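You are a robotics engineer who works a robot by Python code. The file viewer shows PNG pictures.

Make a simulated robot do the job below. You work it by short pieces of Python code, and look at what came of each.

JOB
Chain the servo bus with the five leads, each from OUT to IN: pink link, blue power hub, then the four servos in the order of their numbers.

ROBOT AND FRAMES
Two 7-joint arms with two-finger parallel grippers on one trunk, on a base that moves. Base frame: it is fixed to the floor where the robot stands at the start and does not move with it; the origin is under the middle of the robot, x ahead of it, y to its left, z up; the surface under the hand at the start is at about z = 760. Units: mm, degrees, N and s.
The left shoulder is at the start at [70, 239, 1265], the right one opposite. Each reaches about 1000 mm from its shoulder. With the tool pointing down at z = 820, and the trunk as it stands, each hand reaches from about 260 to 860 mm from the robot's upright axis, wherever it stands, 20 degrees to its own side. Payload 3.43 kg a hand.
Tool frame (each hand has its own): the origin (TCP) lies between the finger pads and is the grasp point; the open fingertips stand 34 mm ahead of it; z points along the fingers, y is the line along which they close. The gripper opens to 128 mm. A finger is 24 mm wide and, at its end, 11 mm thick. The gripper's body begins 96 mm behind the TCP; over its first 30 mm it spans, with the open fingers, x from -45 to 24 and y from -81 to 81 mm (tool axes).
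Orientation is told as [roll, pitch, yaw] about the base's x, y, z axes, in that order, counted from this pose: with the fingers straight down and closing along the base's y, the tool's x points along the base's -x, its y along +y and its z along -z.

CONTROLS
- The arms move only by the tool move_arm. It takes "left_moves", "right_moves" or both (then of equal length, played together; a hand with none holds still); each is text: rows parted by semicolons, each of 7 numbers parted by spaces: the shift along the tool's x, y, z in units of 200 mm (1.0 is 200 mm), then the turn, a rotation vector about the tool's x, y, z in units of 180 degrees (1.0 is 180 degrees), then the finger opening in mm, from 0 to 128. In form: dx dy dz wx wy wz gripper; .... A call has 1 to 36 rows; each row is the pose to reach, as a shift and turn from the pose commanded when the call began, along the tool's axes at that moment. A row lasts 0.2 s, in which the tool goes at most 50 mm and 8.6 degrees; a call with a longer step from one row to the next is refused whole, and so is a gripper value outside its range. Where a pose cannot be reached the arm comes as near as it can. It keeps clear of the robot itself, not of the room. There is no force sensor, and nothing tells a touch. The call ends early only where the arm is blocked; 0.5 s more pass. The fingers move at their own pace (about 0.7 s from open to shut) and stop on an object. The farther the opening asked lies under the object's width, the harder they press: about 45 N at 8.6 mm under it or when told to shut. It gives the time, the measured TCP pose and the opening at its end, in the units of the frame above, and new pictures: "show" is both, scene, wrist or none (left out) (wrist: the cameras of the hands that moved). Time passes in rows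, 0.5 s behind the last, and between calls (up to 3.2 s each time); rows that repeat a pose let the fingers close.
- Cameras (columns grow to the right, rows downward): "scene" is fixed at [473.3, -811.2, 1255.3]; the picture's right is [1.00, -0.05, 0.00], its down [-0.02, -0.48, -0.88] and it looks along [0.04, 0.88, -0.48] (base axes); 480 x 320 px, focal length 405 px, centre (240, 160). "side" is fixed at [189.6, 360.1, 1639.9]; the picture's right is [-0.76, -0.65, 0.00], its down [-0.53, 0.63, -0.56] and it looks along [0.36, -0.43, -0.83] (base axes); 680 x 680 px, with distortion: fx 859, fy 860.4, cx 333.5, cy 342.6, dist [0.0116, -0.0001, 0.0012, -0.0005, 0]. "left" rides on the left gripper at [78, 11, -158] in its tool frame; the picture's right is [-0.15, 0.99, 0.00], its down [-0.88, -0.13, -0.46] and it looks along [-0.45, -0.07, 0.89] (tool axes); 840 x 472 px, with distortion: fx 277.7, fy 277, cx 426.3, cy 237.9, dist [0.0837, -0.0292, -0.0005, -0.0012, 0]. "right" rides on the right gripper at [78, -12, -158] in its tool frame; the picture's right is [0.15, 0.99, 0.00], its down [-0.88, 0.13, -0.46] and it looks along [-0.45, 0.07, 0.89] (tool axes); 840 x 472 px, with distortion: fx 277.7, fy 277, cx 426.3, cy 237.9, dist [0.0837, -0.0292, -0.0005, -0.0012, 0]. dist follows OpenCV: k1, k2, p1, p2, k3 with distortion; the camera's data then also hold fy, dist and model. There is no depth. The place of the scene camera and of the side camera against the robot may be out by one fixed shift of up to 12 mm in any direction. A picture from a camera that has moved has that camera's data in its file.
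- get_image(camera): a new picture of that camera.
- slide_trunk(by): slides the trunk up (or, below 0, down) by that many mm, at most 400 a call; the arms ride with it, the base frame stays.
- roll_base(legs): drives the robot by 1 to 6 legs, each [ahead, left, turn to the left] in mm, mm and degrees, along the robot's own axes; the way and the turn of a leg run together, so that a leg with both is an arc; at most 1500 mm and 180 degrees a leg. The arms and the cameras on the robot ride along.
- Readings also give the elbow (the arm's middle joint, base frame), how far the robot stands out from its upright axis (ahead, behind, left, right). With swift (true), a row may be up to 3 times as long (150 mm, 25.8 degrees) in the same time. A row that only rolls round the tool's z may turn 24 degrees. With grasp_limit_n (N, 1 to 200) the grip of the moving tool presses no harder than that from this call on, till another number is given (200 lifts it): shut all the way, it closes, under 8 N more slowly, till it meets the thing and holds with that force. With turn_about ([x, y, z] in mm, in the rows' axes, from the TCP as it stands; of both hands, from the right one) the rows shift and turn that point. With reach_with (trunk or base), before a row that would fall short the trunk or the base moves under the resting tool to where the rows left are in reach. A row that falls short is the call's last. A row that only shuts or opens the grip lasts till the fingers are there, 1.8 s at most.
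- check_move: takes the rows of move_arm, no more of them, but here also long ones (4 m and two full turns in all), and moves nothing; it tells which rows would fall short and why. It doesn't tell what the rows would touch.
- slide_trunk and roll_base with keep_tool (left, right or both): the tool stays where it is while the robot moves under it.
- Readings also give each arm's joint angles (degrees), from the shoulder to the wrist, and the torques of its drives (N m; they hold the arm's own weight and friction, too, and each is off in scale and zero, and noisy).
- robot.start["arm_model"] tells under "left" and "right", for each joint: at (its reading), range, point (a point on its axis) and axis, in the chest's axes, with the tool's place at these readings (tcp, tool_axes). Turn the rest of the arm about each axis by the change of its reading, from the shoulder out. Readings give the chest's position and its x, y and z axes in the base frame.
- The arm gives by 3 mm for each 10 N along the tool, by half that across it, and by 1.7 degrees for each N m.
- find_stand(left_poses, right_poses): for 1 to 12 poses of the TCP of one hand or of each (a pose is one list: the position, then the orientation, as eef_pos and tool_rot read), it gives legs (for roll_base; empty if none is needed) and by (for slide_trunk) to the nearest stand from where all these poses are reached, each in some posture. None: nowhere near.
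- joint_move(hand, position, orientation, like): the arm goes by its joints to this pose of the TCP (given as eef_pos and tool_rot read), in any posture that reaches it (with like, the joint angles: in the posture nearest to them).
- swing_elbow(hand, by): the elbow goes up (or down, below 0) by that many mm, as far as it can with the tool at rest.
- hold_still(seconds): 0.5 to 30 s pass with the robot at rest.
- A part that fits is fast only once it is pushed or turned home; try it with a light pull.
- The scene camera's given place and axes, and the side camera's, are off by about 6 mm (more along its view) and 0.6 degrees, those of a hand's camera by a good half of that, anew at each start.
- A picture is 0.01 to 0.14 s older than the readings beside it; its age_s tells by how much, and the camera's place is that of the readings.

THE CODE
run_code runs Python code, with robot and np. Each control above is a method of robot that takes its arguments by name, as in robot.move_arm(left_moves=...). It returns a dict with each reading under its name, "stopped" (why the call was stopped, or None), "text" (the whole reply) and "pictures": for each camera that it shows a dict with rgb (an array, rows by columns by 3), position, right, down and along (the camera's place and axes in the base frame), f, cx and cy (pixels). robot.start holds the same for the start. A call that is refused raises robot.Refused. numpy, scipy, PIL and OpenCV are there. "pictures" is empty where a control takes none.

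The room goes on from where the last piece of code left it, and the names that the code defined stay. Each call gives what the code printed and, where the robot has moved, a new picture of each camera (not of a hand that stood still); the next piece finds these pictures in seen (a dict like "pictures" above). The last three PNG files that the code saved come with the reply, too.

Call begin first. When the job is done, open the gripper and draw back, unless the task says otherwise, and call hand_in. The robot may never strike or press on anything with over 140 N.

Request:
begin()

```text
The code runs in /workdir/runs/start0.
time_s: 0.0
left_eef_pos: [753.3, 240.5, 979.6]
left_tool_rot: [0.0, 0.1, 0.0]
left_gripper_width: 128.2
left_joint angles: [62.0, 16.2, -31.9, 66.1, 40.0, -115.8, 23.0]
left_joint torques: [27.97, 2.01, 5.99, 4.05, 0.13, -0.38, -0.07]
left_elbow: [451.2, 341.0, 1092.3]
right_eef_pos: [514.2, -91.3, 1036.8]
right_tool_rot: [0.0, 0.0, -0.1]
right_gripper_width: 128.0
right_joint angles: [87.3, 29.9, -84.7, 116.9, -90.5, 94.5, -93.1]
right_joint torques: [27.39, 1.52, 10.25, 1.48, 0.25, 0.48, 0.34]
right_elbow: [458.7, -427.0, 1249.4]
trunk travel left (down, up): [-745.0, 195.0]
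robot x, y, heading: [-0.3, 1.2, 0.0]
stands out: [808.0, 299.0, 425.0, 493.0]
chest position: [6.6, 0.5, 1264.5]
chest axes: [[1.0, 0.0, -0.0048], [0.0, 1.0, -0.0001], [0.0048, 0.0001, 1.0]]
at 0 s; pictures: scene, right, left, side
```

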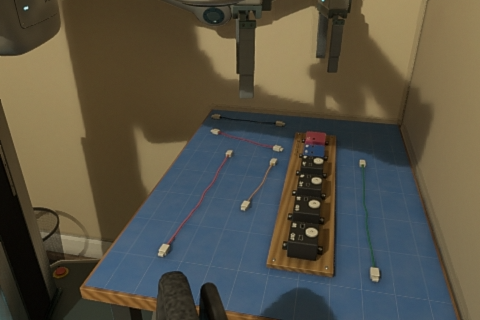

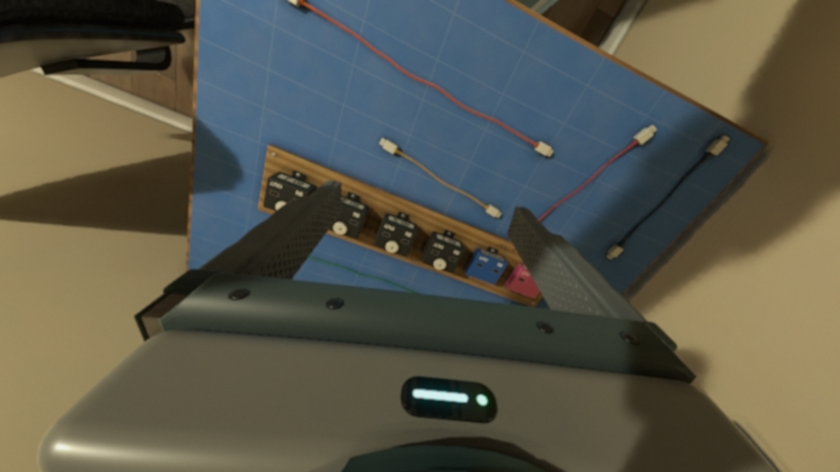

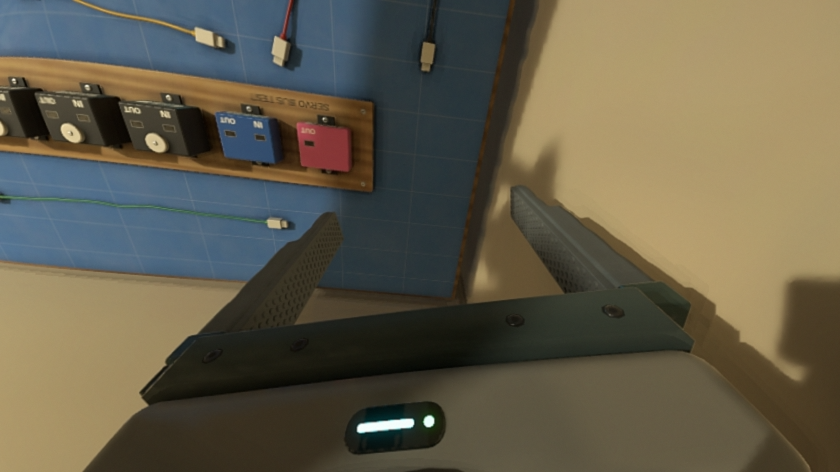

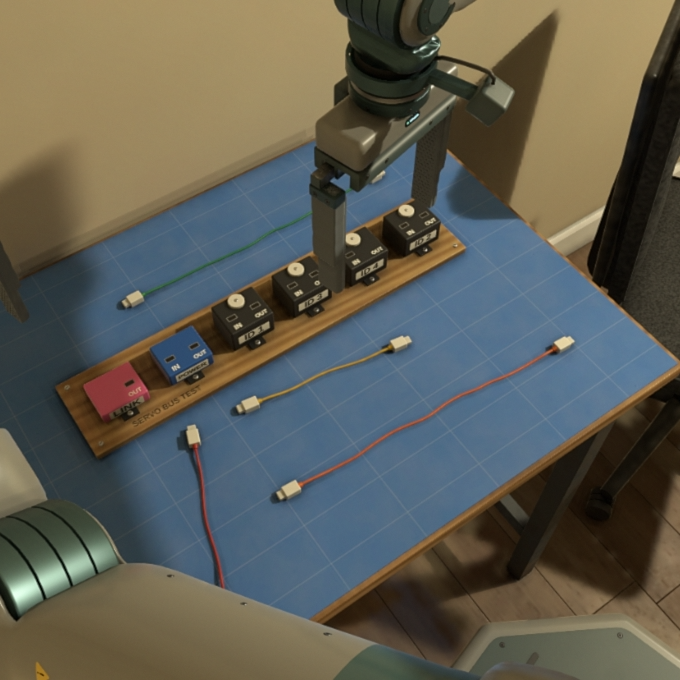

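```python
import numpy as np, cv2, json
from PIL import Image
s=robot.start
print(s.keys())
for k,v in s['pictures'].items():
    print(k,{a:(b if a!='rgb' else b.shape) for a,b in v.items()})
print(json.dumps(s['arm_model']))
def crop(rgb,box,sc,name):
    x0,y0,x1,y1=box
    im=Image.fromarray(rgb[y0:y1,x0:x1]).resize((int((x1-x0)*sc),int((y1-y0)*sc)),Image.LANCZOS)
    im.save(name)
crop(s['pictures']['side']['rgb'],(40,160,480,480),3,'a.png')
crop(s['pictures']['left']['rgb'],(0,0,480,260),3,'b.png')
crop(s['pictures']['scene']['rgb'],(140,90,420,300),4,'c.png')
```

```text
dict_keys(['stopped', 'text', 'time_s', 'left_eef_pos', 'left_tool_rot', 'left_gripper_width', 'left_joint angles', 'left_joint torques', 'left_elbow', 'right_eef_pos', 'right_tool_rot', 'right_gripper_width', 'right_joint angles', 'right_joint torques', 'right_elbow', 'trunk travel left (down, up)', 'robot x, y, heading', 'stands out', 'chest position', 'chest axes', 'pictures', 'arm_model'])
scene {'position': array([ 473.3, -811.2, 1255.3]), 'right': array([ 0.9989, -0.0476,  0.    ]), 'down': array([-0.0228, -0.4788, -0.8776]), 'along': array([ 0.0418,  0.8766, -0.4794]), 'f': 404.6, 'cx': 240.0, 'cy': 160.0, 'age_s': 0.035, 'rgb': (320, 480, 3)}
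right {'position': array([ 437.2, -104. , 1196.2]), 'right': array([-1.461e-01,  9.892e-01,  3.000e-04]), 'down': array([0.8807, 0.13  , 0.4555]), 'along': array([ 0.4506,  0.0668, -0.8902]), 'f': 277.7, 'cx': 426.3, 'cy': 237.9, 'fy': 277.0, 'dist': array([ 0.0837, -0.0292, -0.0005, -0.0012,  0.    ]), 'model': 'radial', 'age_s': 0.036, 'rgb': (472, 840, 3)}
left {'position': array([ 675.8,  252.7, 1137.5]), 'right': array([1.469e-01, 9.891e-01, 4.000e-04]), 'down': array([ 0.8797, -0.1308,  0.4572]), 'along': array([ 0.4522, -0.0668, -0.8894]), 'f': 277.7, 'cx': 426.3, 'cy': 237.9, 'fy': 277.0, 'dist': array([ 0.0837, -0.0292, -0.0005, -0.0012,  0.    ]), 'model': 'radial', 'age_s': 0.041, 'rgb': (472, 840, 3)}
side {'position': array([ 189.6,  360.1, 1639.9]), 'right': array([-0.762 , -0.6475,  0.    ]), 'down': array([-0.5349,  0.6295, -0.5636]), 'along': array([ 0.3649, -0.4295, -0.8261]), 'f': 859.0, 'cx': 333.5, 'cy': 342.6, 'fy': 860.4, 'dist': array([ 0.0116, -0.0001,  0.0012, -0.0005,  0.    ]), 'model': 'radial', 'age_s': 0.028, 'rgb': (680, 680, 3)}
{"left": {"at": [61.96, 16.25, -31.94, 66.14, 39.96, -115.84, 22.96], "range": [[-66.0, 170.0], [-23.0, 147.0], [-147.0, 147.0], [2.0, 144.0], [-164.0, 164.0], [-115.0, 115.0], [-172.0, 172.0]], "point": [[63.9, 163.2, 0.7], [63.9, 239.4, 0.7], [173.1, 275.3, -56.8], [445.0, 342.6, -168.6], [552.3, 319.9, -143.3], [741.1, 239.4, -41.9], [741.6, 239.5, -96.9]], "axis": [[0.0, -1.0, -0.0001], [0.4658, 0.0, 0.8849], [-0.8496, -0.2798, 0.4471], [-0.0363, -0.8147, -0.5788], [-0.8249, 0.3513, -0.4428], [-0.3901, -0.9208, -0.0038], [-0.0086, -0.0004, 1.0]], "slides": [false, false, false, false, false, false, false], "tcp": [743.2, 239.6, -277.9], "tool_axes": [[-1.0, 0.0, -0.0086], [0.0, 1.0, 0.0004], [0.0086, 0.0004, -1.0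]]}, "right": {"at": [87.29, 29.88, -84.74, 116.87, -90.55, 94.54, -93.15], "range": [[-66.0, 170.0], [-23.0, 147.0], [-147.0, 147.0], [2.0, 144.0], [-164.0, 164.0], [-115.0, 115.0], [-172.0, 172.0]], "point": [[63.9, -163.4, 0.7], [63.9, -239.5, 0.7], [175.2, -303.5, -4.1], [451.3, -424.8, -12.8], [489.7, -319.3, -4.3], [502.1, -91.5, 14.0], [502.6, -91.5, -41.0]], "axis": [[0.0, -1.0, -0.0001], [-0.0425, 0.0001, -0.9991], [0.8663, -0.4982, -0.0369], [-0.0034, -0.0796, 0.9968], [0.0541, 0.9954, 0.0796], [-0.9985, 0.0549, -0.0086], [0.0086, 0.0, -1.0]], "slides": [false, false, false, false, false, false, false], "tcp": [504.1, -91.5, -222.0], "tool_axes": [[-1.0, 0.0, -0.0086], [0.0, 1.0, 0.0], [0.0086, 0.0, -1.0]]}}
at 0 s; pictures: a.png, b.png, c.png
```

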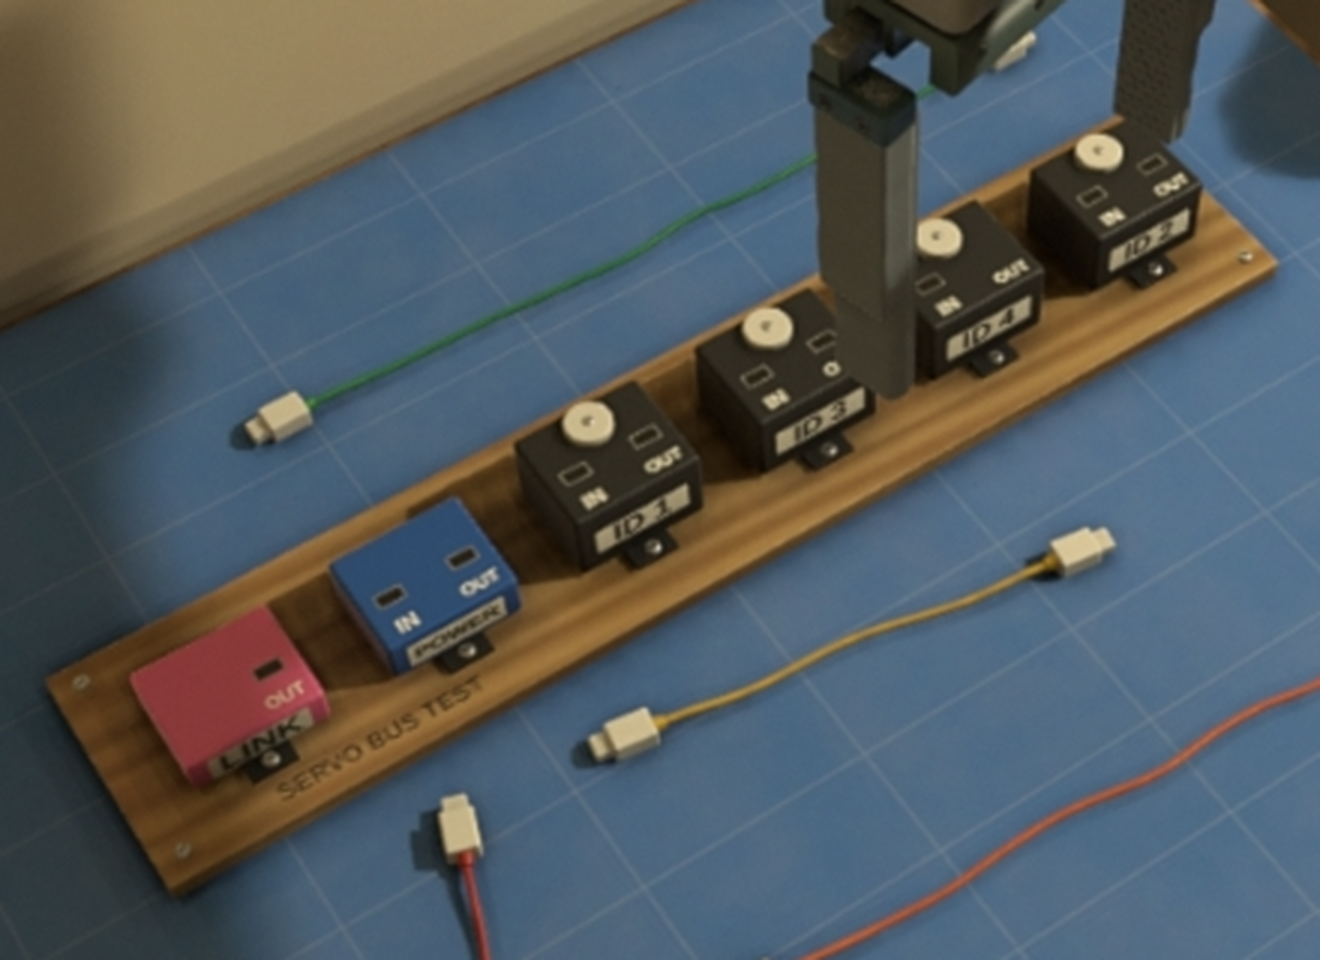

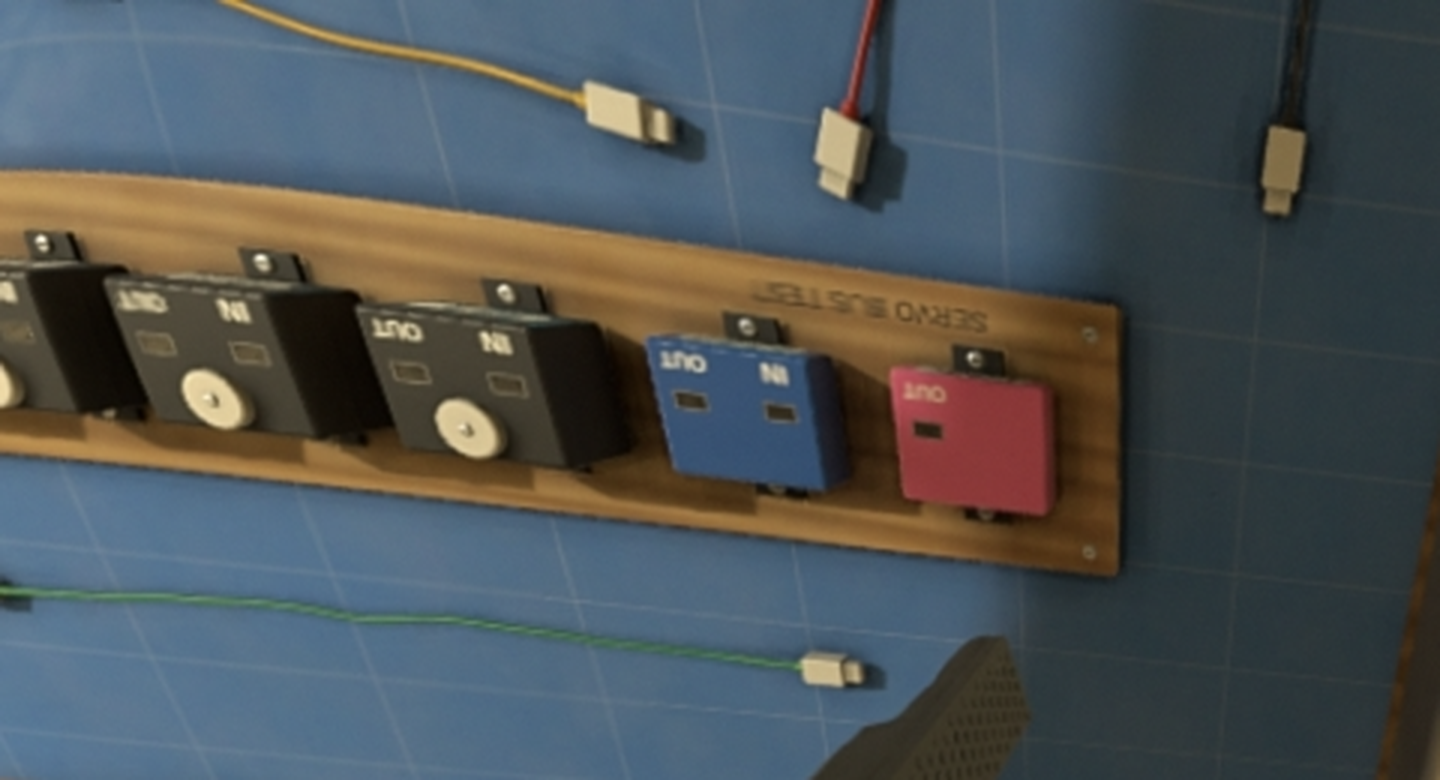

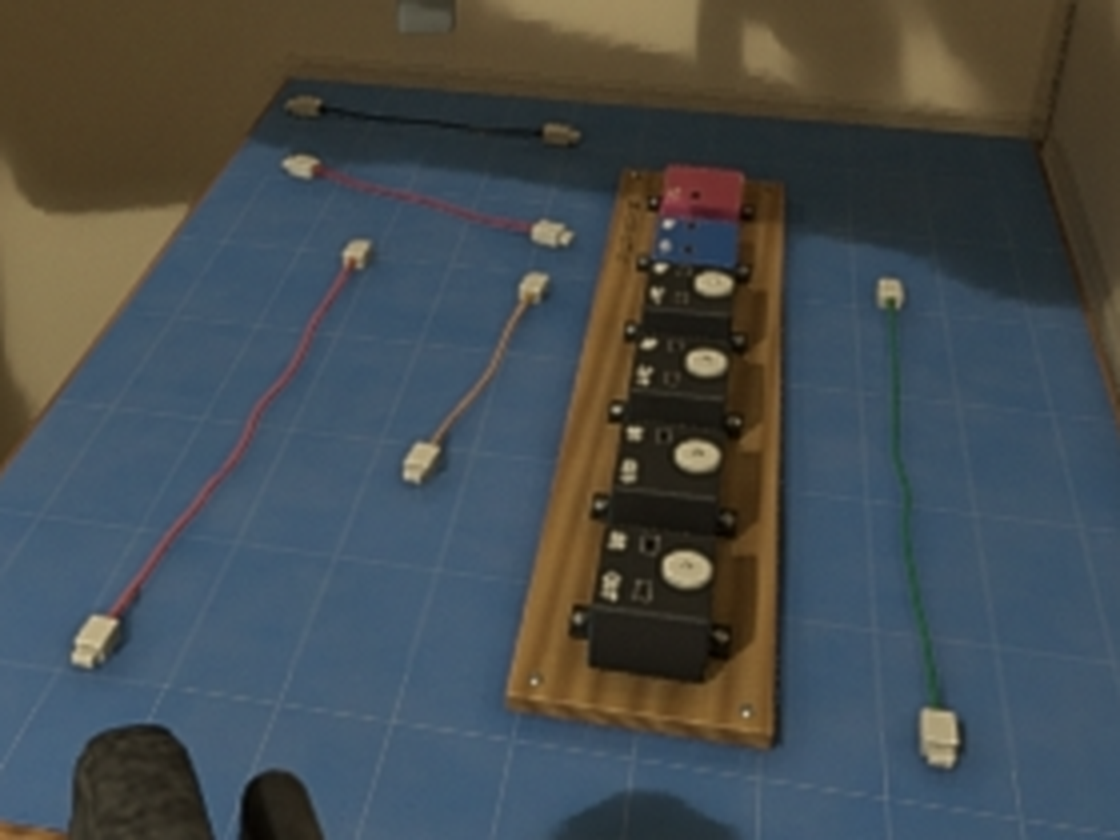

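```python
lib = r'''
import numpy as np, cv2
from PIL import Image, ImageDraw
from scipy.spatial.transform import Rotation as Rot
def camR(c): return np.array([c['right'],c['down'],c['along']],float)
def camK(c): return np.array([[c['f'],0,c['cx']],[0,c.get('fy',c['f']),c['cy']],[0,0,1.]])
def camD(c): return np.array(c.get('dist',np.zeros(5)),float)
def ray(c,uv):
    p=cv2.undistortPointsIter(np.array(uv,float).reshape(-1,1,2),camK(c),camD(c),None,None,(cv2.TERM_CRITERIA_COUNT|cv2.TERM_CRITERIA_EPS,60,1e-9)).reshape(-1,2)
    d=np.c_[p,np.ones(len(p))]@camR(c)
    d/=np.linalg.norm(d,axis=1)[:,None]
    return d[0] if np.ndim(uv)==1 else d
def onz(c,uv,z):
    d=ray(c,uv); o=np.array(c['position'],float)
    t=(z-o[2])/d[...,2]
    return o+d*np.asarray(t)[...,None]
def proj(c,P):
    P=np.array(P,float); one=P.ndim==1
    Q=(P.reshape(-1,3)-c['position'])@camR(c).T
    x=Q[:,0]/Q[:,2]; y=Q[:,1]/Q[:,2]; r2=x*x+y*y
    k1,k2,p1,p2,k3=camD(c)
    f=1+k1*r2+k2*r2**2+k3*r2**3
    xd=x*f+2*p1*x*y+p2*(r2+2*x*x); yd=y*f+p1*(r2+2*y*y)+2*p2*x*y
    uv=np.c_[xd*c['f']+c['cx'],yd*c.get('fy',c['f'])+c['cy']]
    return uv[0] if one else uv
def tri(obs):
    A=np.zeros((3,3));b=np.zeros(3)
    for c,uv in obs:
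        d=ray(c,uv);M=np.eye(3)-np.outer(d,d);A+=M;b+=M@np.array(c['position'])
    P=np.linalg.solve(A,b)
    return P,[np.round(proj(c,P)-uv,1) for c,uv in obs]
def crop(rgb,box,sc,name=None):
    x0,y0,x1,y1=[int(v) for v in box]
    im=Image.fromarray(rgb).crop((x0,y0,x1,y1)).resize((int((x1-x0)*sc),int((y1-y0)*sc)),Image.BICUBIC)
    if name: im.save(name)
    return im
R0=np.diag([-1.,1,-1])
def rpy2R(r): return Rot.from_euler('xyz',r,degrees=True).as_matrix()@R0
def R2rpy(R): return Rot.from_matrix(R@R0.T).as_euler('xyz',degrees=True)
def ortho(c,z,xr,yr,res,name=None,grid=None):
    # top view: up = +x, right = -y
    xs=np.arange(xr[1],xr[0],-res); ys=np.arange(yr[1],yr[0],-res)
    X,Y=np.meshgrid(xs,ys,indexing='ij')
    uv=proj(c,np.c_[X.ravel(),Y.ravel(),np.full(X.size,z)]).reshape(X.shape+(2,)).astype(np.float32)
    im=cv2.remap(c['rgb'],uv[...,0],uv[...,1],cv2.INTER_CUBIC)
    im=Image.fromarray(im)
    if grid:
        d=ImageDraw.Draw(im)
        for x in np.arange(np.ceil(xr[0]/grid)*grid,xr[1],grid):
            v=(xr[1]-x)/res; d.line([(0,v),(10,v)],fill='yellow'); d.text((12,v-5),'%d'%x,fill='yellow')
            for y in np.arange(np.ceil(yr[0]/grid)*grid,yr[1],grid):
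                u=(yr[1]-y)/res; d.line([(u-2,v),(u+2,v)],fill='yellow');d.line([(u,v-2),(u,v+2)],fill='yellow')
        for y in np.arange(np.ceil(yr[0]/grid)*grid,yr[1],grid):
            u=(yr[1]-y)/res; d.line([(u,0),(u,10)],fill='yellow'); d.text((u-8,12),'%d'%y,fill='yellow')
    if name: im.save(name)
    return im
'''
open('lib.py','w').write(lib); exec(lib)
P0=s['pictures']
np.set_printoptions(precision=2,suppress=True,linewidth=160)
ortho(P0['side'],760,(250,950),(-450,450),0.75,'a.png',50)
ortho(P0['right'],760,(250,950),(-450,450),0.75,'b.png',50)
ortho(P0['left'],760,(250,1050),(-450,450),0.75,'c.png',50)
def S(u,v): return (40+(u+.5)/3-.5,160+(v+.5)/3-.5)
def L(u,v): return ((u+.5)/3-.5,(v+.5)/3-.5)
for n,a,b in [('link out',S(267,668),L(927,430)),('pow in',S(388,597),L(779,412)),('pow out',S(460,557),L(690,400)),('1 in',S(575,473),L(506,384)),('1 out',S(645,436),L(410,372)),('3 in',S(756,377),L(249,353)),('screw',S(81,682),L(1088,552)),('screw',S(183,849),L(1089,335))]:
    print(n,tri([(P0['side'],a),(P0['left'],b)]))
```

```text
link out (array([706.81, 114.06, 797.04]), [array([ 1. , -1.9]), array([ 2. , -0.9])])
pow in (array([693.58,  63.23, 799.72]), [array([ 0.5, -1.4]), array([ 1.5, -0.8])])
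pow out (array([685.89,  32.24, 798.85]), [array([ 0.3, -0.9]), array([ 0.9, -0.6])])
1 in (array([672.98, -20.61, 809.96]), [array([ 0.1, -0.3]), array([ 0.3, -0.3])])
1 out (array([665.24, -52.64, 807.97]), [array([0.1, 0. ]), array([ 0.1, -0.1])])
3 in (array([ 651.83, -104.51,  806.87]), [array([0. , 0.1]), array([-0., -0.])])
screw (array([764.62, 159.96, 784.43]), [array([ 2. , -2.5]), array([ 2.7, -0.9])])
screw (array([684.14, 180.29, 774.66]), [array([ 2.4, -2.6]), array([ 3.2, -0.6])])
at 0 s; pictures: a.png, b.png, c.png
```

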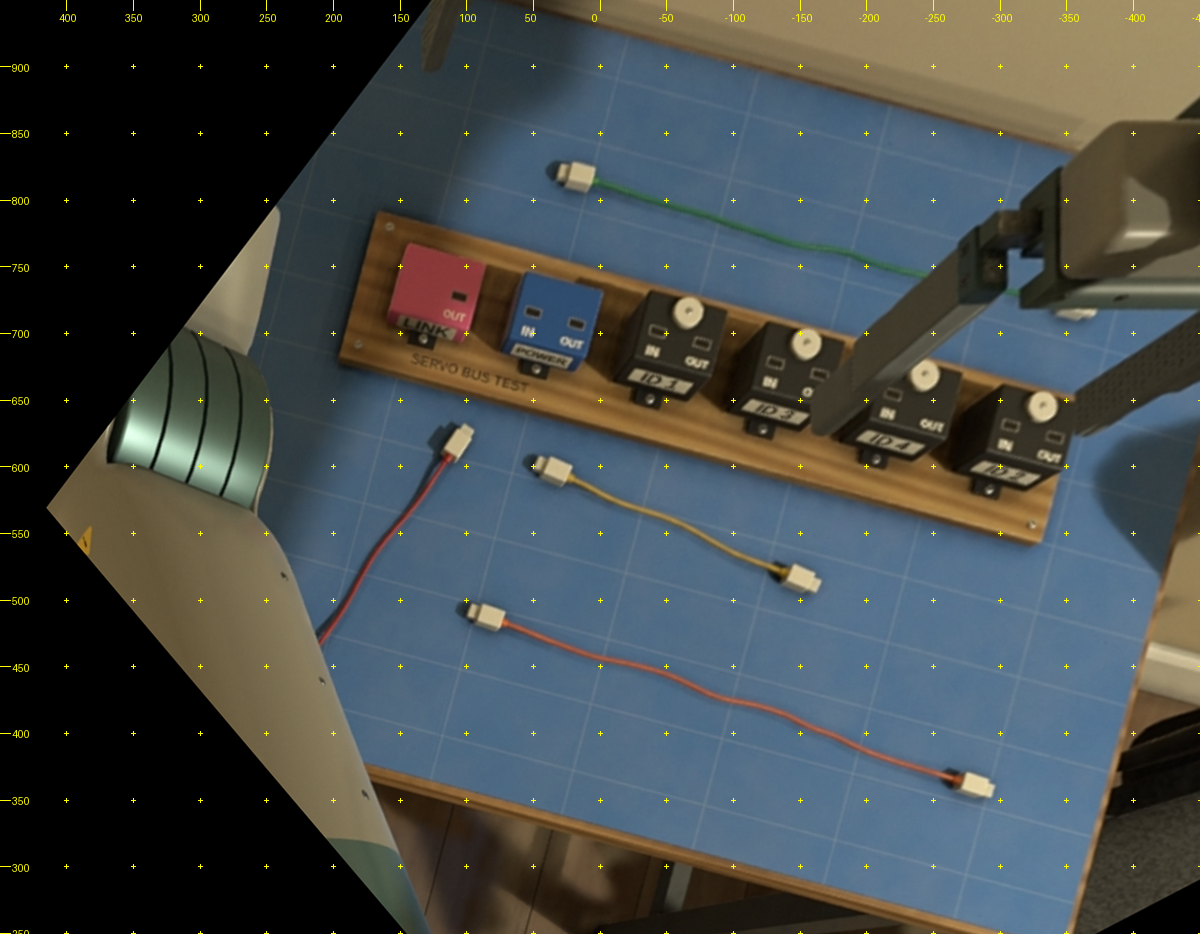

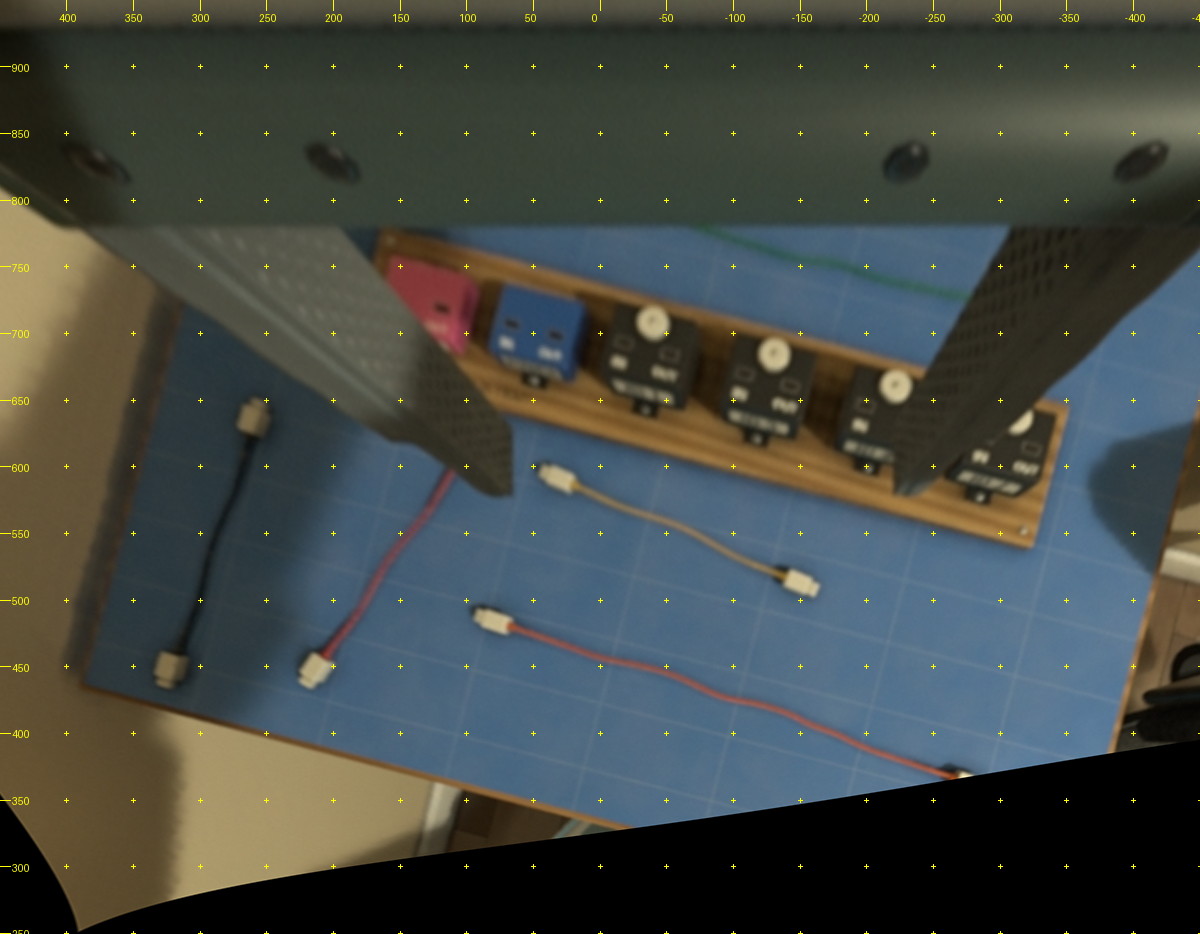

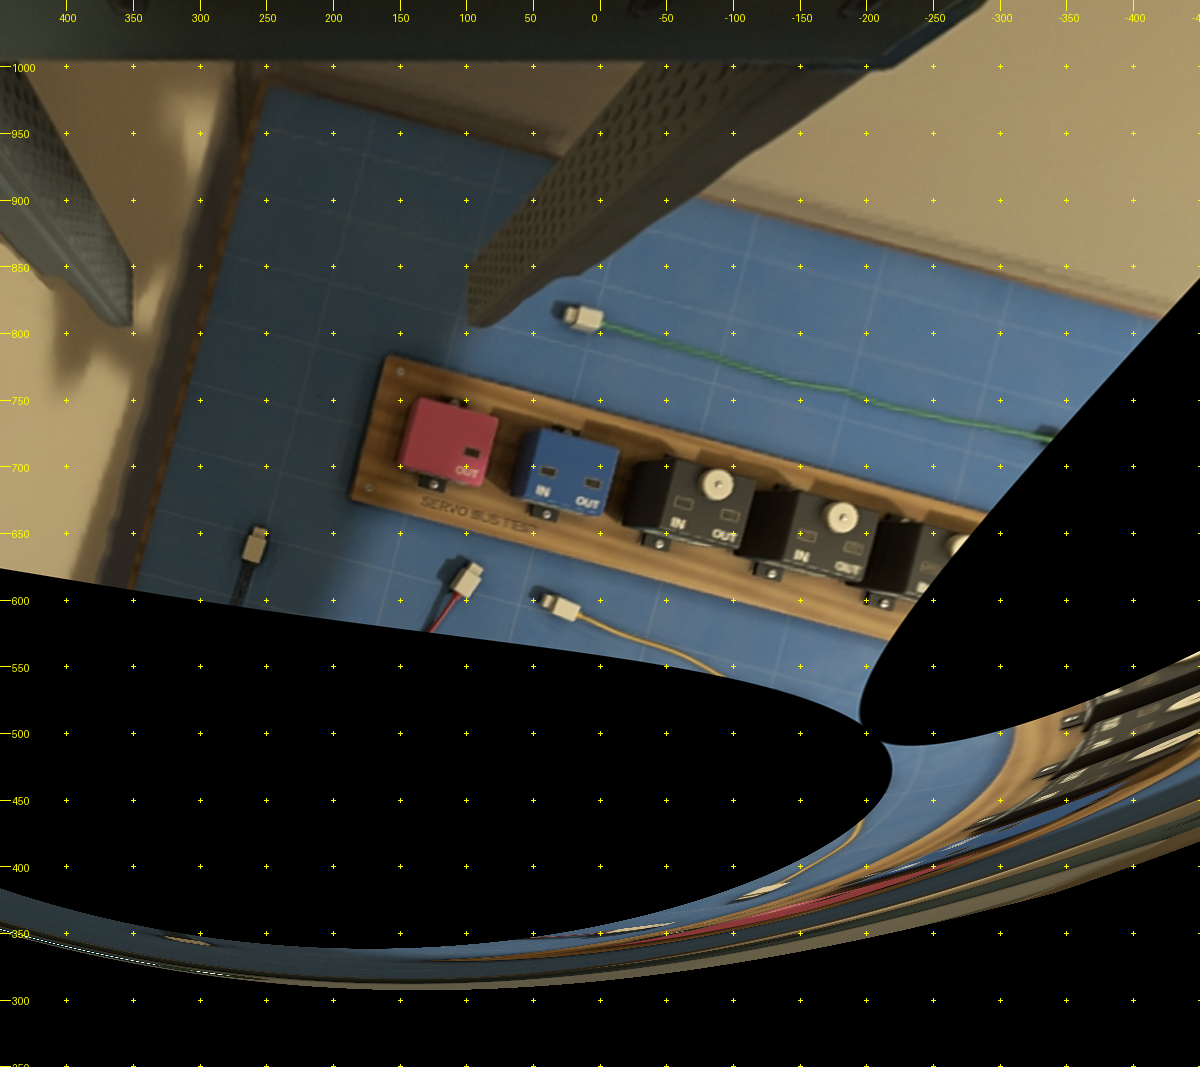

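```python
lib2 = r'''
from scipy.optimize import least_squares
AM=robot.start['arm_model']
ANG=np.radians(-14.2)
U=np.array([np.cos(ANG),np.sin(ANG),0]);V=np.array([-np.sin(ANG),np.cos(ANG),0]);Z=np.array([0,0,1.])
TT=np.c_[U,V,Z]
def W(u,v,z): return TT@np.array([u,v,z],float)
def T(p): return np.array(p,float)@TT
ST=dict(robot.start)
def fk(hand,q,st=None):
    st=st or ST
    m=AM[hand]; R=np.eye(3); t=np.zeros(3); pts=[]
    for i in range(7):
        p=np.array(m['point'][i]); a=np.array(m['axis'][i]); a=a/np.linalg.norm(a)
        pts.append(R@p+t)
        Ri=Rot.from_rotvec(a*np.radians(q[i]-m['at'][i])).as_matrix()
        t=R@(p-Ri@p)+t; R=R@Ri
    C=np.array(st['chest axes']).T; c=np.array(st['chest position'])
    tcp=C@(R@np.array(m['tcp'])+t)+c
    Rt=C@R@np.array(m['tool_axes']).T
    return tcp,Rt,np.array(pts)@C.T+c
def ik(hand,p,R,q0,w=0.02,elb=None):
    rg=np.array(AM[hand]['range'])
    q0=np.clip(q0,rg[:,0]+1,rg[:,1]-1)
    def f(q):
        t,Rt,pts=fk(hand,q)
        r=[t-p,Rot.from_matrix(Rt@R.T).as_rotvec()*300,w*(q-q0)]
        if elb is not None: r.append([(pts[3][2]-elb)*0.05])
        return np.concatenate(r)
    r=least_squares(f,q0,bounds=(rg[:,0],rg[:,1]))
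    return r.x,np.linalg.norm(r.fun[:6])
def unit(a): a=np.array(a,float); return a/np.linalg.norm(a)
def toolR(nose,top,th):
    # plug: nose direction, top-face normal; tool points th degrees from the nose direction toward the face, camera on the cable side
    a=unit(nose); b=unit(np.array(top)-a*(a@np.array(top)))
    c,s_=np.cos(np.radians(th)),np.sin(np.radians(th))
    z=a*c-b*s_; x=-a*s_-b*c
    return np.c_[x,np.cross(z,x),z]
'''
open('lib2.py','w').write(lib2); exec(lib2)
for h in ['left','right']:
    t,R,pts=fk(h,s[h+'_joint angles']); print(t,R2rpy(R)); print(T(pts))
rng=np.random.default_rng(0)
def sols(hand,p,R,n=12,elb=1150):
    out=[]
    rg=np.array(AM[hand]['range'])
    for i in range(n):
        q0=np.array([50,30,-40,80,0,0,0.])+rng.uniform(-1,1,7)*[30,20,40,30,150,100,160]
        q,e=ik(hand,p,R,q0,w=0.001,elb=elb)
        if e<1 and not any(np.abs(q-o).max()<15 for o in out): out.append(q)
    return out
for name,p,R in [('ins link',W(630,284,835),toolR(-Z,-U,55)),('ins 2',W(630,-146,845),toolR(-Z,-U,55)),
   ('pick +v',W(570,150,795),toolR(V,Z,55)),('pick -v',W(545,0,795),toolR(-V,Z,55)),('pick +u',W(550,255,795),toolR(U,Z,55)),('pick -u',W(400,310,795),toolR(-U,Z,55))]:
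    print(name,R2rpy(R))
    for q in sols('right',p,R): print('   ',q.round(),T(fk('right',q)[2][3]).round())
```

```text
[748.79 239.4  983.44] [-0.09 -0.26  0.02]
[[  28.19  175.99 1264.88]
 [   9.5   249.87 1264.87]
 [ 106.38  311.29 1206.9 ]
 [ 353.13  442.9  1093.97]
 [ 462.83  447.26 1118.81]
 [ 666.02  415.74 1219.45]
 [ 666.29  415.8  1164.45]]
[ 509.45  -90.85 1040.41] [ 0.07 -0.2  -0.04]
[[ 108.31 -140.63 1264.91]
 [ 126.98 -214.4  1264.92]
 [ 250.54 -249.19 1259.61]
 [ 547.91 -299.17 1249.67]
 [ 559.27 -187.47 1258.06]
 [ 515.46   36.41 1276.42]
 [ 515.66   36.53 1221.41]]
ins link [  0.   55.  165.8]
    [ 44.  -8. -73.  73. 164.  89.  84.] [391. -51. 968.]
    [  76.  -13. -123.   73. -148.   83.  124.] [ 481.    1. 1150.]
    [  76.  -13. -123.   73.   32.  -83.  -56.] [ 481.    1. 1150.]
    [  23.  -23.  -37.   73.  -49.  -72. -123.] [250.   8. 918.]
ins 2 [  0.   55.  165.8]
    [  2. -23.  22. 124.  -6. -62. 160.] [132. -52. 867.]
    [  71.   48. -120.  124.   -2.  -85.  -61.] [ 477. -436. 1150.]
pick +v [  0.  -35.   75.8]
    [  75.   27. -112.   95.   73.  -28.   -1.] [ 536. -280. 1150.]
    [  84.   22. -127.   95. -107.   17. -172.] [ 550. -248. 1200.]
    [  65.   29.  -97.   95. -109.   39.  172.] [ 513. -301. 1096.]
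    [  19.  -18.    3.   95. -164.  103.  110.] [253. -48. 889.]
pick -v [   0.   -35.  -104.2]
    [  76.   11. -115.   85. -100.   97.    4.] [ 538. -162. 1150.]
pick +u [  0.  -35.  -14.2]
    [  76.   -8. -119.   84.   45.  -79.  123.] [ 498.  -30. 1150.]
    [ 17. -23. -35.  84. -36. -87.  47.] [214.  -2. 902.]
    [  17.  -23.  -35.   84.  144.   87. -133.] [214.  -2. 902.]
pick -u [  0.  -35.  165.8]
    [  76.  -16. -121.   51.  -46.   70.   67.] [ 468.   21. 1150.]
    [  76.  -16. -121.   51.  134.  -70. -113.] [ 468.   21. 1150.]
at 0 s; pictures: none, as the robot has not moved
```

```python
lib3 = r'''
import pickle,os
CMD={h:(np.array(ST[h+'_eef_pos'],float),rpy2R(ST[h+'_tool_rot'])) for h in ['left','right']}
GRIP={'left':128.,'right':128.}
SHOTS=[]
def upd(r):
    for k,v in r.items():
        if k not in('pictures',): ST[k]=v
    return r
def meas(h): return np.array(ST[h+'_eef_pos'],float),rpy2R(ST[h+'_tool_rot'])
def sync(h): CMD[h]=meas(h)
def path(h,wps,step=35,astep=7,about=None,start=None):
    # wps: list of (p,R); about: point in tool frame that goes straight
    out=[]; p0,R0_=start or CMD[h]; ab=np.zeros(3) if about is None else np.array(about,float)
    for p1,R1 in wps:
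        rv=Rot.from_matrix(R0_.T@R1).as_rotvec()
        a0=p0+R0_@ab; a1=np.array(p1)+R1@ab
        n=int(max(1,np.ceil((np.linalg.norm(a1-a0)+np.linalg.norm(rv)*np.linalg.norm(ab))/step),np.ceil(np.degrees(np.linalg.norm(rv))/astep)))
        for i in range(1,n+1):
            R=R0_@Rot.from_rotvec(rv*i/n).as_matrix(); out.append((a0+(a1-a0)*i/n-R@ab,R))
        p0,R0_=np.array(p1,float),R1
    return out
def rows(h,ps,g):
    p0,R0_=CMD[h]; t=[]
    gs=g if np.ndim(g) else [g]*len(ps)
    for (p,R),gg in zip(ps,gs):
        d=R0_.T@(p-p0)/200; w=Rot.from_matrix(R0_.T@R).as_rotvec()/np.pi
        t.append(' '.join('%.6f'%x for x in [*d,*w])+' %.2f'%gg)
    return '; '.join(t)
def report(h):
    p,R=meas(h); pc,Rc=CMD[h]
    print(h,'uvz',T(p).round(1),'err',T(p-pc).round(1),'rot',T(np.degrees(Rot.from_matrix(R@Rc.T).as_rotvec())).round(2),'w',ST[h+'_gripper_width'],'q',np.round(ST[h+'_joint angles']),'elb',T(ST[h+'_elbow']).round())
def run(h,ps,g=None,quiet=False,**kw):
    if g is None: g=GRIP[h]
    gs=list(g) if np.ndim(g) else [g]*len(ps)
    for i in range(0,len(ps),36):
        ch=ps[i:i+36]
        r=upd(robot.move_arm(**{h+'_moves':rows(h,ch,gs[i:i+36])},**kw))
        GRIP[h]=gs[i:i+36][-1]; CMD[h]=ch[-1]
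        e=np.linalg.norm(meas(h)[0]-CMD[h][0])
        if r['stopped'] or e>12:
            print('STOPPED',r['stopped'],r['text'][:600]); report(h); sync(h); raise RuntimeError('stopped')
    if not quiet: report(h)
    return r
def goto(h,p,R=None,g=None,step=35,astep=7,about=None,hold=0,**kw):
    if R is None: R=CMD[h][1]
    ps=path(h,[(np.array(p,float),R)],step,astep,about); ps+= [ps[-1]]*hold
    return run(h,ps,g,**kw)
def rel(h,du=0,dv=0,dz=0,**kw): return goto(h,CMD[h][0]+W(du,dv,dz),**kw)
def check(h,wps,about=None):
    ps=path(h,wps,120,25,about)
    r=robot.check_move(**{h+'_moves':rows(h,ps,GRIP[h])}); print(r['text'][:900]); return r
def shot(cam,tag=''):
    r=robot.get_image(camera=cam); upd(r); c=dict(r['pictures'][cam]); c['cam']=cam; c['tag']=tag
    if cam in('left','right'): c['tp'],c['tR']=meas(cam); c['w']=ST[cam+'_gripper_width']
    c['id']=len(SHOTS); SHOTS.append(c); return c
def Rz(a): return Rot.from_rotvec(Z*np.radians(a)).as_matrix()
def Rax(ax,a): return Rot.from_rotvec(unit(ax)*np.radians(a)).as_matrix()
'''
open('lib3.py','w').write(lib3); exec(lib3)
r=goto('right',W(540,60,900),rpy2R([0,0,-14.2]),hold=2)
print(r['text'])
c=shot('right'); print({k:v for k,v in c.items() if k!='rgb'})
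crop(c['rgb'],(200,0,680,280),3,'a.png')
```

```text
right uvz [540.1  60.2 901.6] err [0.1 0.2 1.6] rot [0.3 0.1 0.1] w 128.0 q [  76.   27.  -91.  108. -105.   87.  -84.] elb [ 538. -278. 1165.]
time_s: 2.1
left_eef_pos: [753.7, 240.7, 979.5]
left_tool_rot: [0.0, 0.1, 0.0]
left_gripper_width: 128.2
left_joint angles: [62.0, 16.2, -32.0, 66.0, 40.0, -115.8, 22.9]
left_joint torques: [28.33, 2.74, 5.11, 3.64, 0.14, -0.31, -0.06]
left_elbow: [452.2, 344.8, 1092.4]
right_eef_pos: [538.4, -74.1, 901.6]
right_tool_rot: [0.3, 0.1, -14.1]
right_gripper_width: 128.0
right_joint angles: [75.6, 26.7, -90.8, 108.3, -104.7, 86.9, -84.0]
right_joint torques: [28.42, 2.52, 10.09, 2.56, 0.27, 0.69, 0.48]
right_elbow: [452.9, -401.7, 1165.2]
right joints allow a turn about the tool's z of: [270.0, -90.0]
trunk travel left (down, up): [-745.0, 195.0]
robot x, y, heading: [-0.3, 1.2, 0.0]
stands out: [809.0, 299.0, 425.0, 467.0]
chest position: [6.6, 0.5, 1264.5]
chest axes: [[1.0, 0.0, -0.0048], [0.0, 1.0, -0.0001], [0.0048, 0.0001, 1.0]]
{'position': array([ 459.9,  -66.9, 1061.3]), 'right': array([0.1 , 0.99, 0.  ]), 'down': array([ 0.89, -0.09,  0.46]), 'along': array([ 0.45, -0.04, -0.89]), 'f': 277.7, 'cx': 426.3, 'cy': 237.9, 'fy': 277.0, 'dist': array([ 0.08, -0.03, -0.  , -0.  ,  0.  ]), 'model': 'radial', 'age_s': 0.024, 'cam': 'right', 'tag': '', 'tp': array([538.4, -74.1, 901.6]), 'tR': array([[-0.97,  0.24, -0.  ],
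       [ 0.24,  0.97,  0.01],
       [ 0.  ,  0.01, -1.  ]]), 'w': 128.0, 'id': 0}
at 2 s; pictures: scene, right, side, a.png
```

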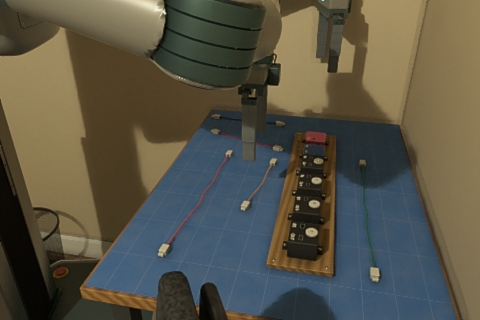

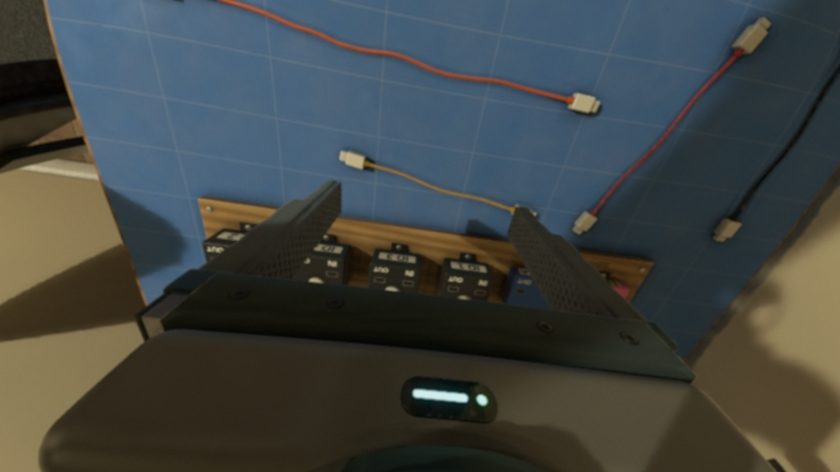

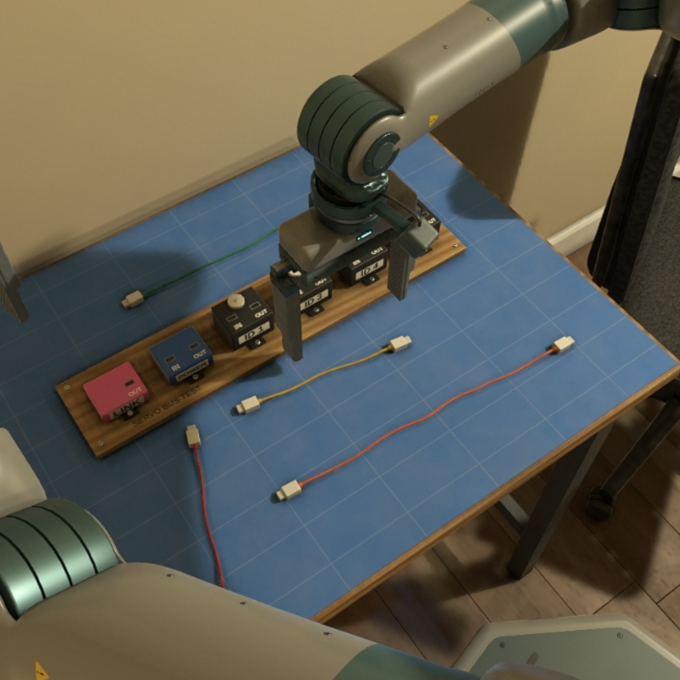

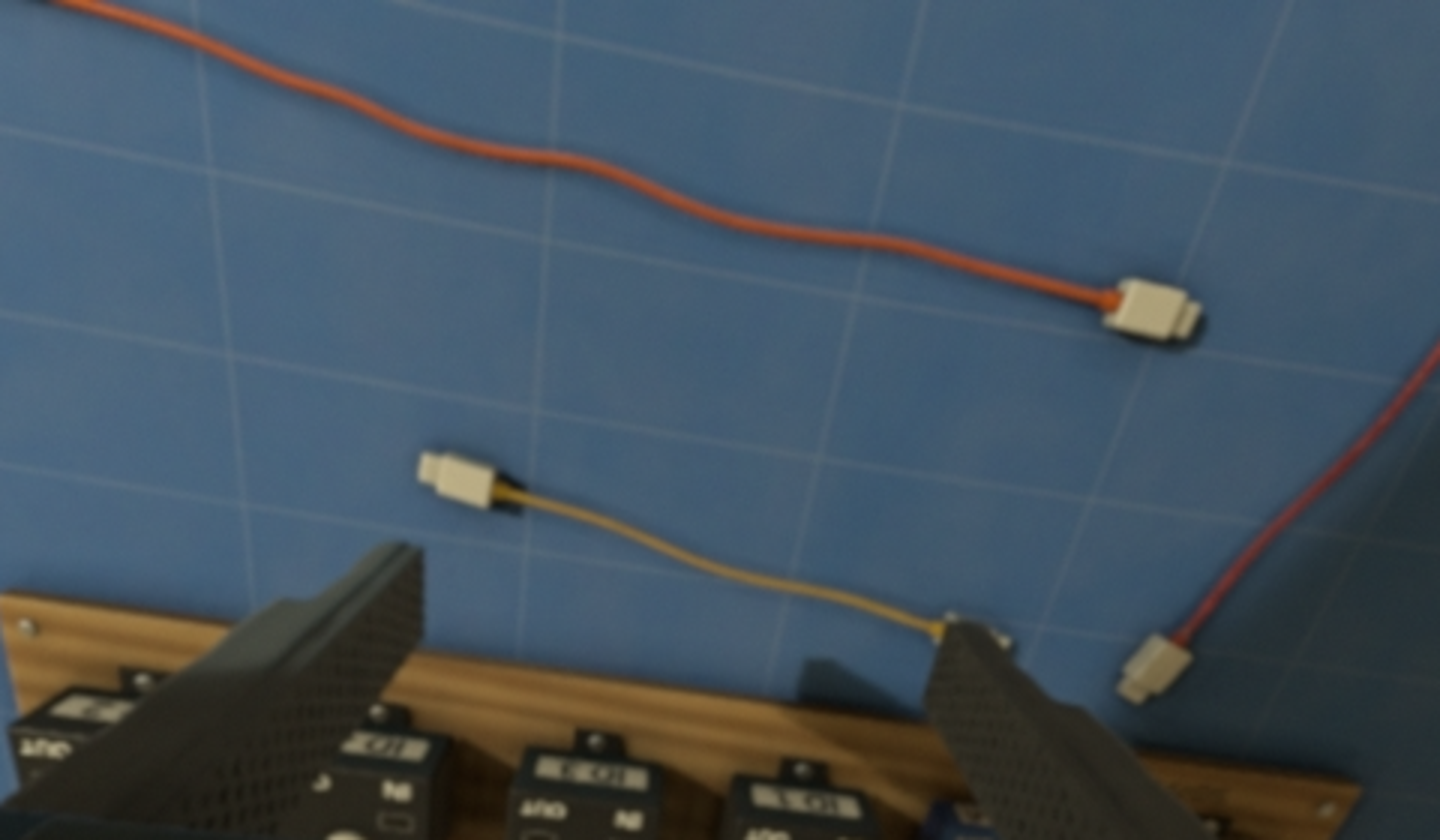

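```python
goto('right',W(500,40,1060))
q0=np.array(ST['right_joint angles'])
pt,Rt=W(560,60,1020),toolR(-Z,-U,30)
q1,e=ik('right',pt,Rt,np.array([80,20,-110,105,30,-80,-70.]),w=0.001,elb=1200); print(q1,e)
for a in np.linspace(0,1,11):
    t,R,pts=fk('right',q0+(q1-q0)*a); print(T(t).round(),T(pts[3]).round(),T(pts[5]).round())
```

```text
right uvz [ 499.6   39.8 1060.8] err [-0.4 -0.2  0.8] rot [0.3 0.1 0.1] w 128.0 q [ 89.  29. -83. 120. -88.  96. -75.] elb [ 549. -294. 1264.]
[  80.36   24.31  -86.14  124.74   54.33 -106.05  -71.26] 1.308875425034643e-05
[ 495.   37. 1064.] [ 549. -296. 1263.] [ 494.   36. 1300.]
[ 411.  100. 1078.] [ 549. -292. 1257.] [ 490.   39. 1292.]
[ 349.  157. 1130.] [ 550. -288. 1251.] [ 485.   42. 1284.]
[ 327.  207. 1199.] [ 550. -285. 1245.] [ 480.   45. 1276.]
[ 352.  248. 1259.] [ 551. -281. 1238.] [ 475.   47. 1268.]
[ 412.  277. 1287.] [ 551. -278. 1232.] [ 470.   50. 1261.]
[ 485.  287. 1270.] [ 551. -274. 1226.] [ 465.   52. 1253.]
[ 549.  270. 1213.] [ 550. -270. 1219.] [ 459.   54. 1246.]
[ 584.  224. 1135.] [ 550. -267. 1213.] [ 454.   56. 1238.]
[ 585.  151. 1063.] [ 550. -263. 1206.] [ 448.   58. 1231.]
[ 560.   60. 1020.] [ 549. -260. 1200.] [ 442.   60. 1224.]
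at 4 s; pictures: scene, right, side
```

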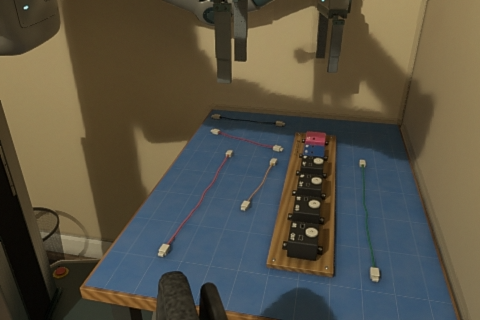

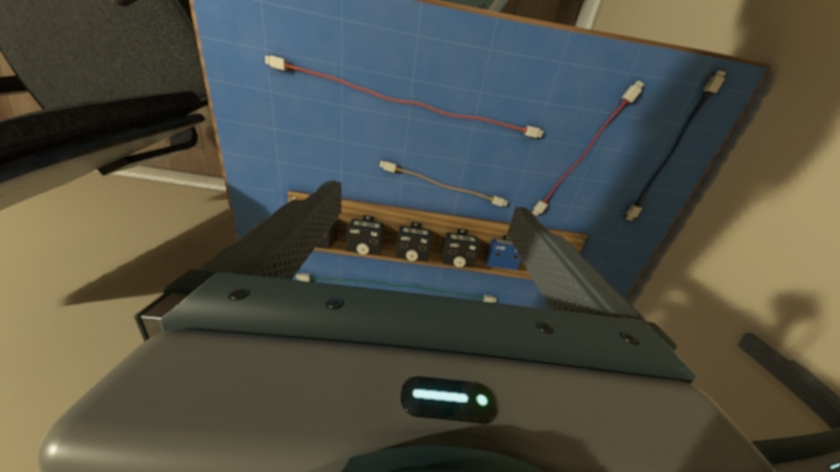

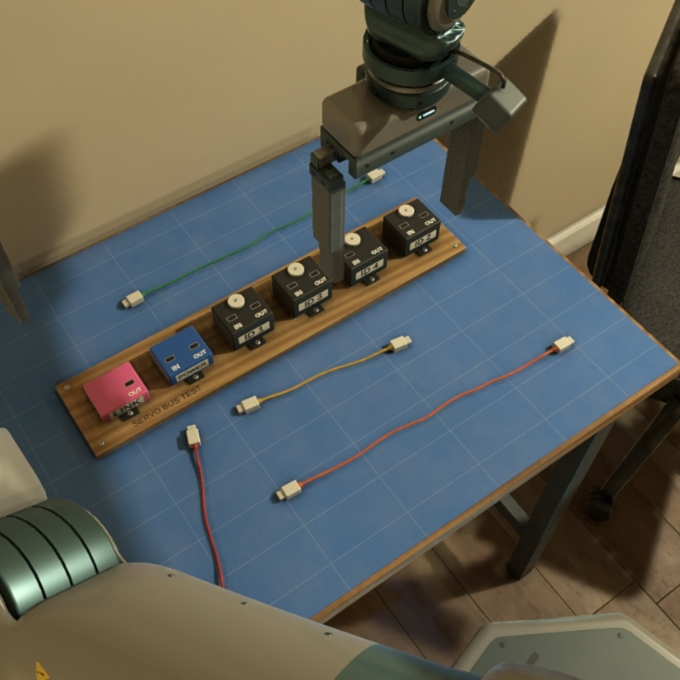

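```python
def jmove(h,p,R,like=None):
    kw=dict(hand=h,position=[float(x) for x in p],orientation=[float(x) for x in R2rpy(R)])
    if like is not None: kw['like']=[float(x) for x in like]
    r=upd(robot.joint_move(**kw)); CMD[h]=(np.array(p,float),R); report(h); 
    if r['stopped']: print(r['stopped']); sync(h); raise RuntimeError('stopped')
    return r
try:
    r=jmove('right',pt,Rt,q1); print(r['text'])
except robot.Refused as e: print('refused',e)
```

```text
right uvz [ 560.9   60.3 1019.1] err [ 0.9  0.3 -0.9] rot [ 0.26 -0.1   0.05] w 128.0 q [  80.   24.  -86.  126.   54. -106.  -70.] elb [ 550. -260. 1205.]
time_s: 9.7
left_eef_pos: [753.3, 240.7, 979.5]
left_tool_rot: [0.0, 0.1, 0.0]
left_gripper_width: 128.2
left_joint angles: [61.8, 16.2, -32.0, 65.9, 39.9, -115.6, 22.9]
left_joint torques: [28.44, 3.0, 5.68, 4.05, 0.22, -0.39, -0.02]
left_elbow: [451.4, 342.3, 1096.2]
right_eef_pos: [558.6, -79.1, 1019.1]
right_tool_rot: [-0.3, 30.1, 165.7]
right_gripper_width: 128.0
right_joint angles: [80.4, 24.5, -86.5, 125.9, 54.1, -106.1, -70.3]
right_joint torques: [27.09, 1.79, 10.06, 2.78, -0.24, 0.24, 0.38]
right_elbow: [469.4, -386.9, 1205.4]
trunk travel left (down, up): [-745.0, 195.0]
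robot x, y, heading: [-0.3, 1.2, 0.0]
stands out: [808.0, 299.0, 425.0, 452.0]
chest position: [5.5, 0.2, 1267.6]
chest axes: [[1.0, 0.0, -0.0047], [0.0, 1.0, -0.0002], [0.0047, 0.0002, 1.0]]
at 10 s; pictures: scene, right, side
```

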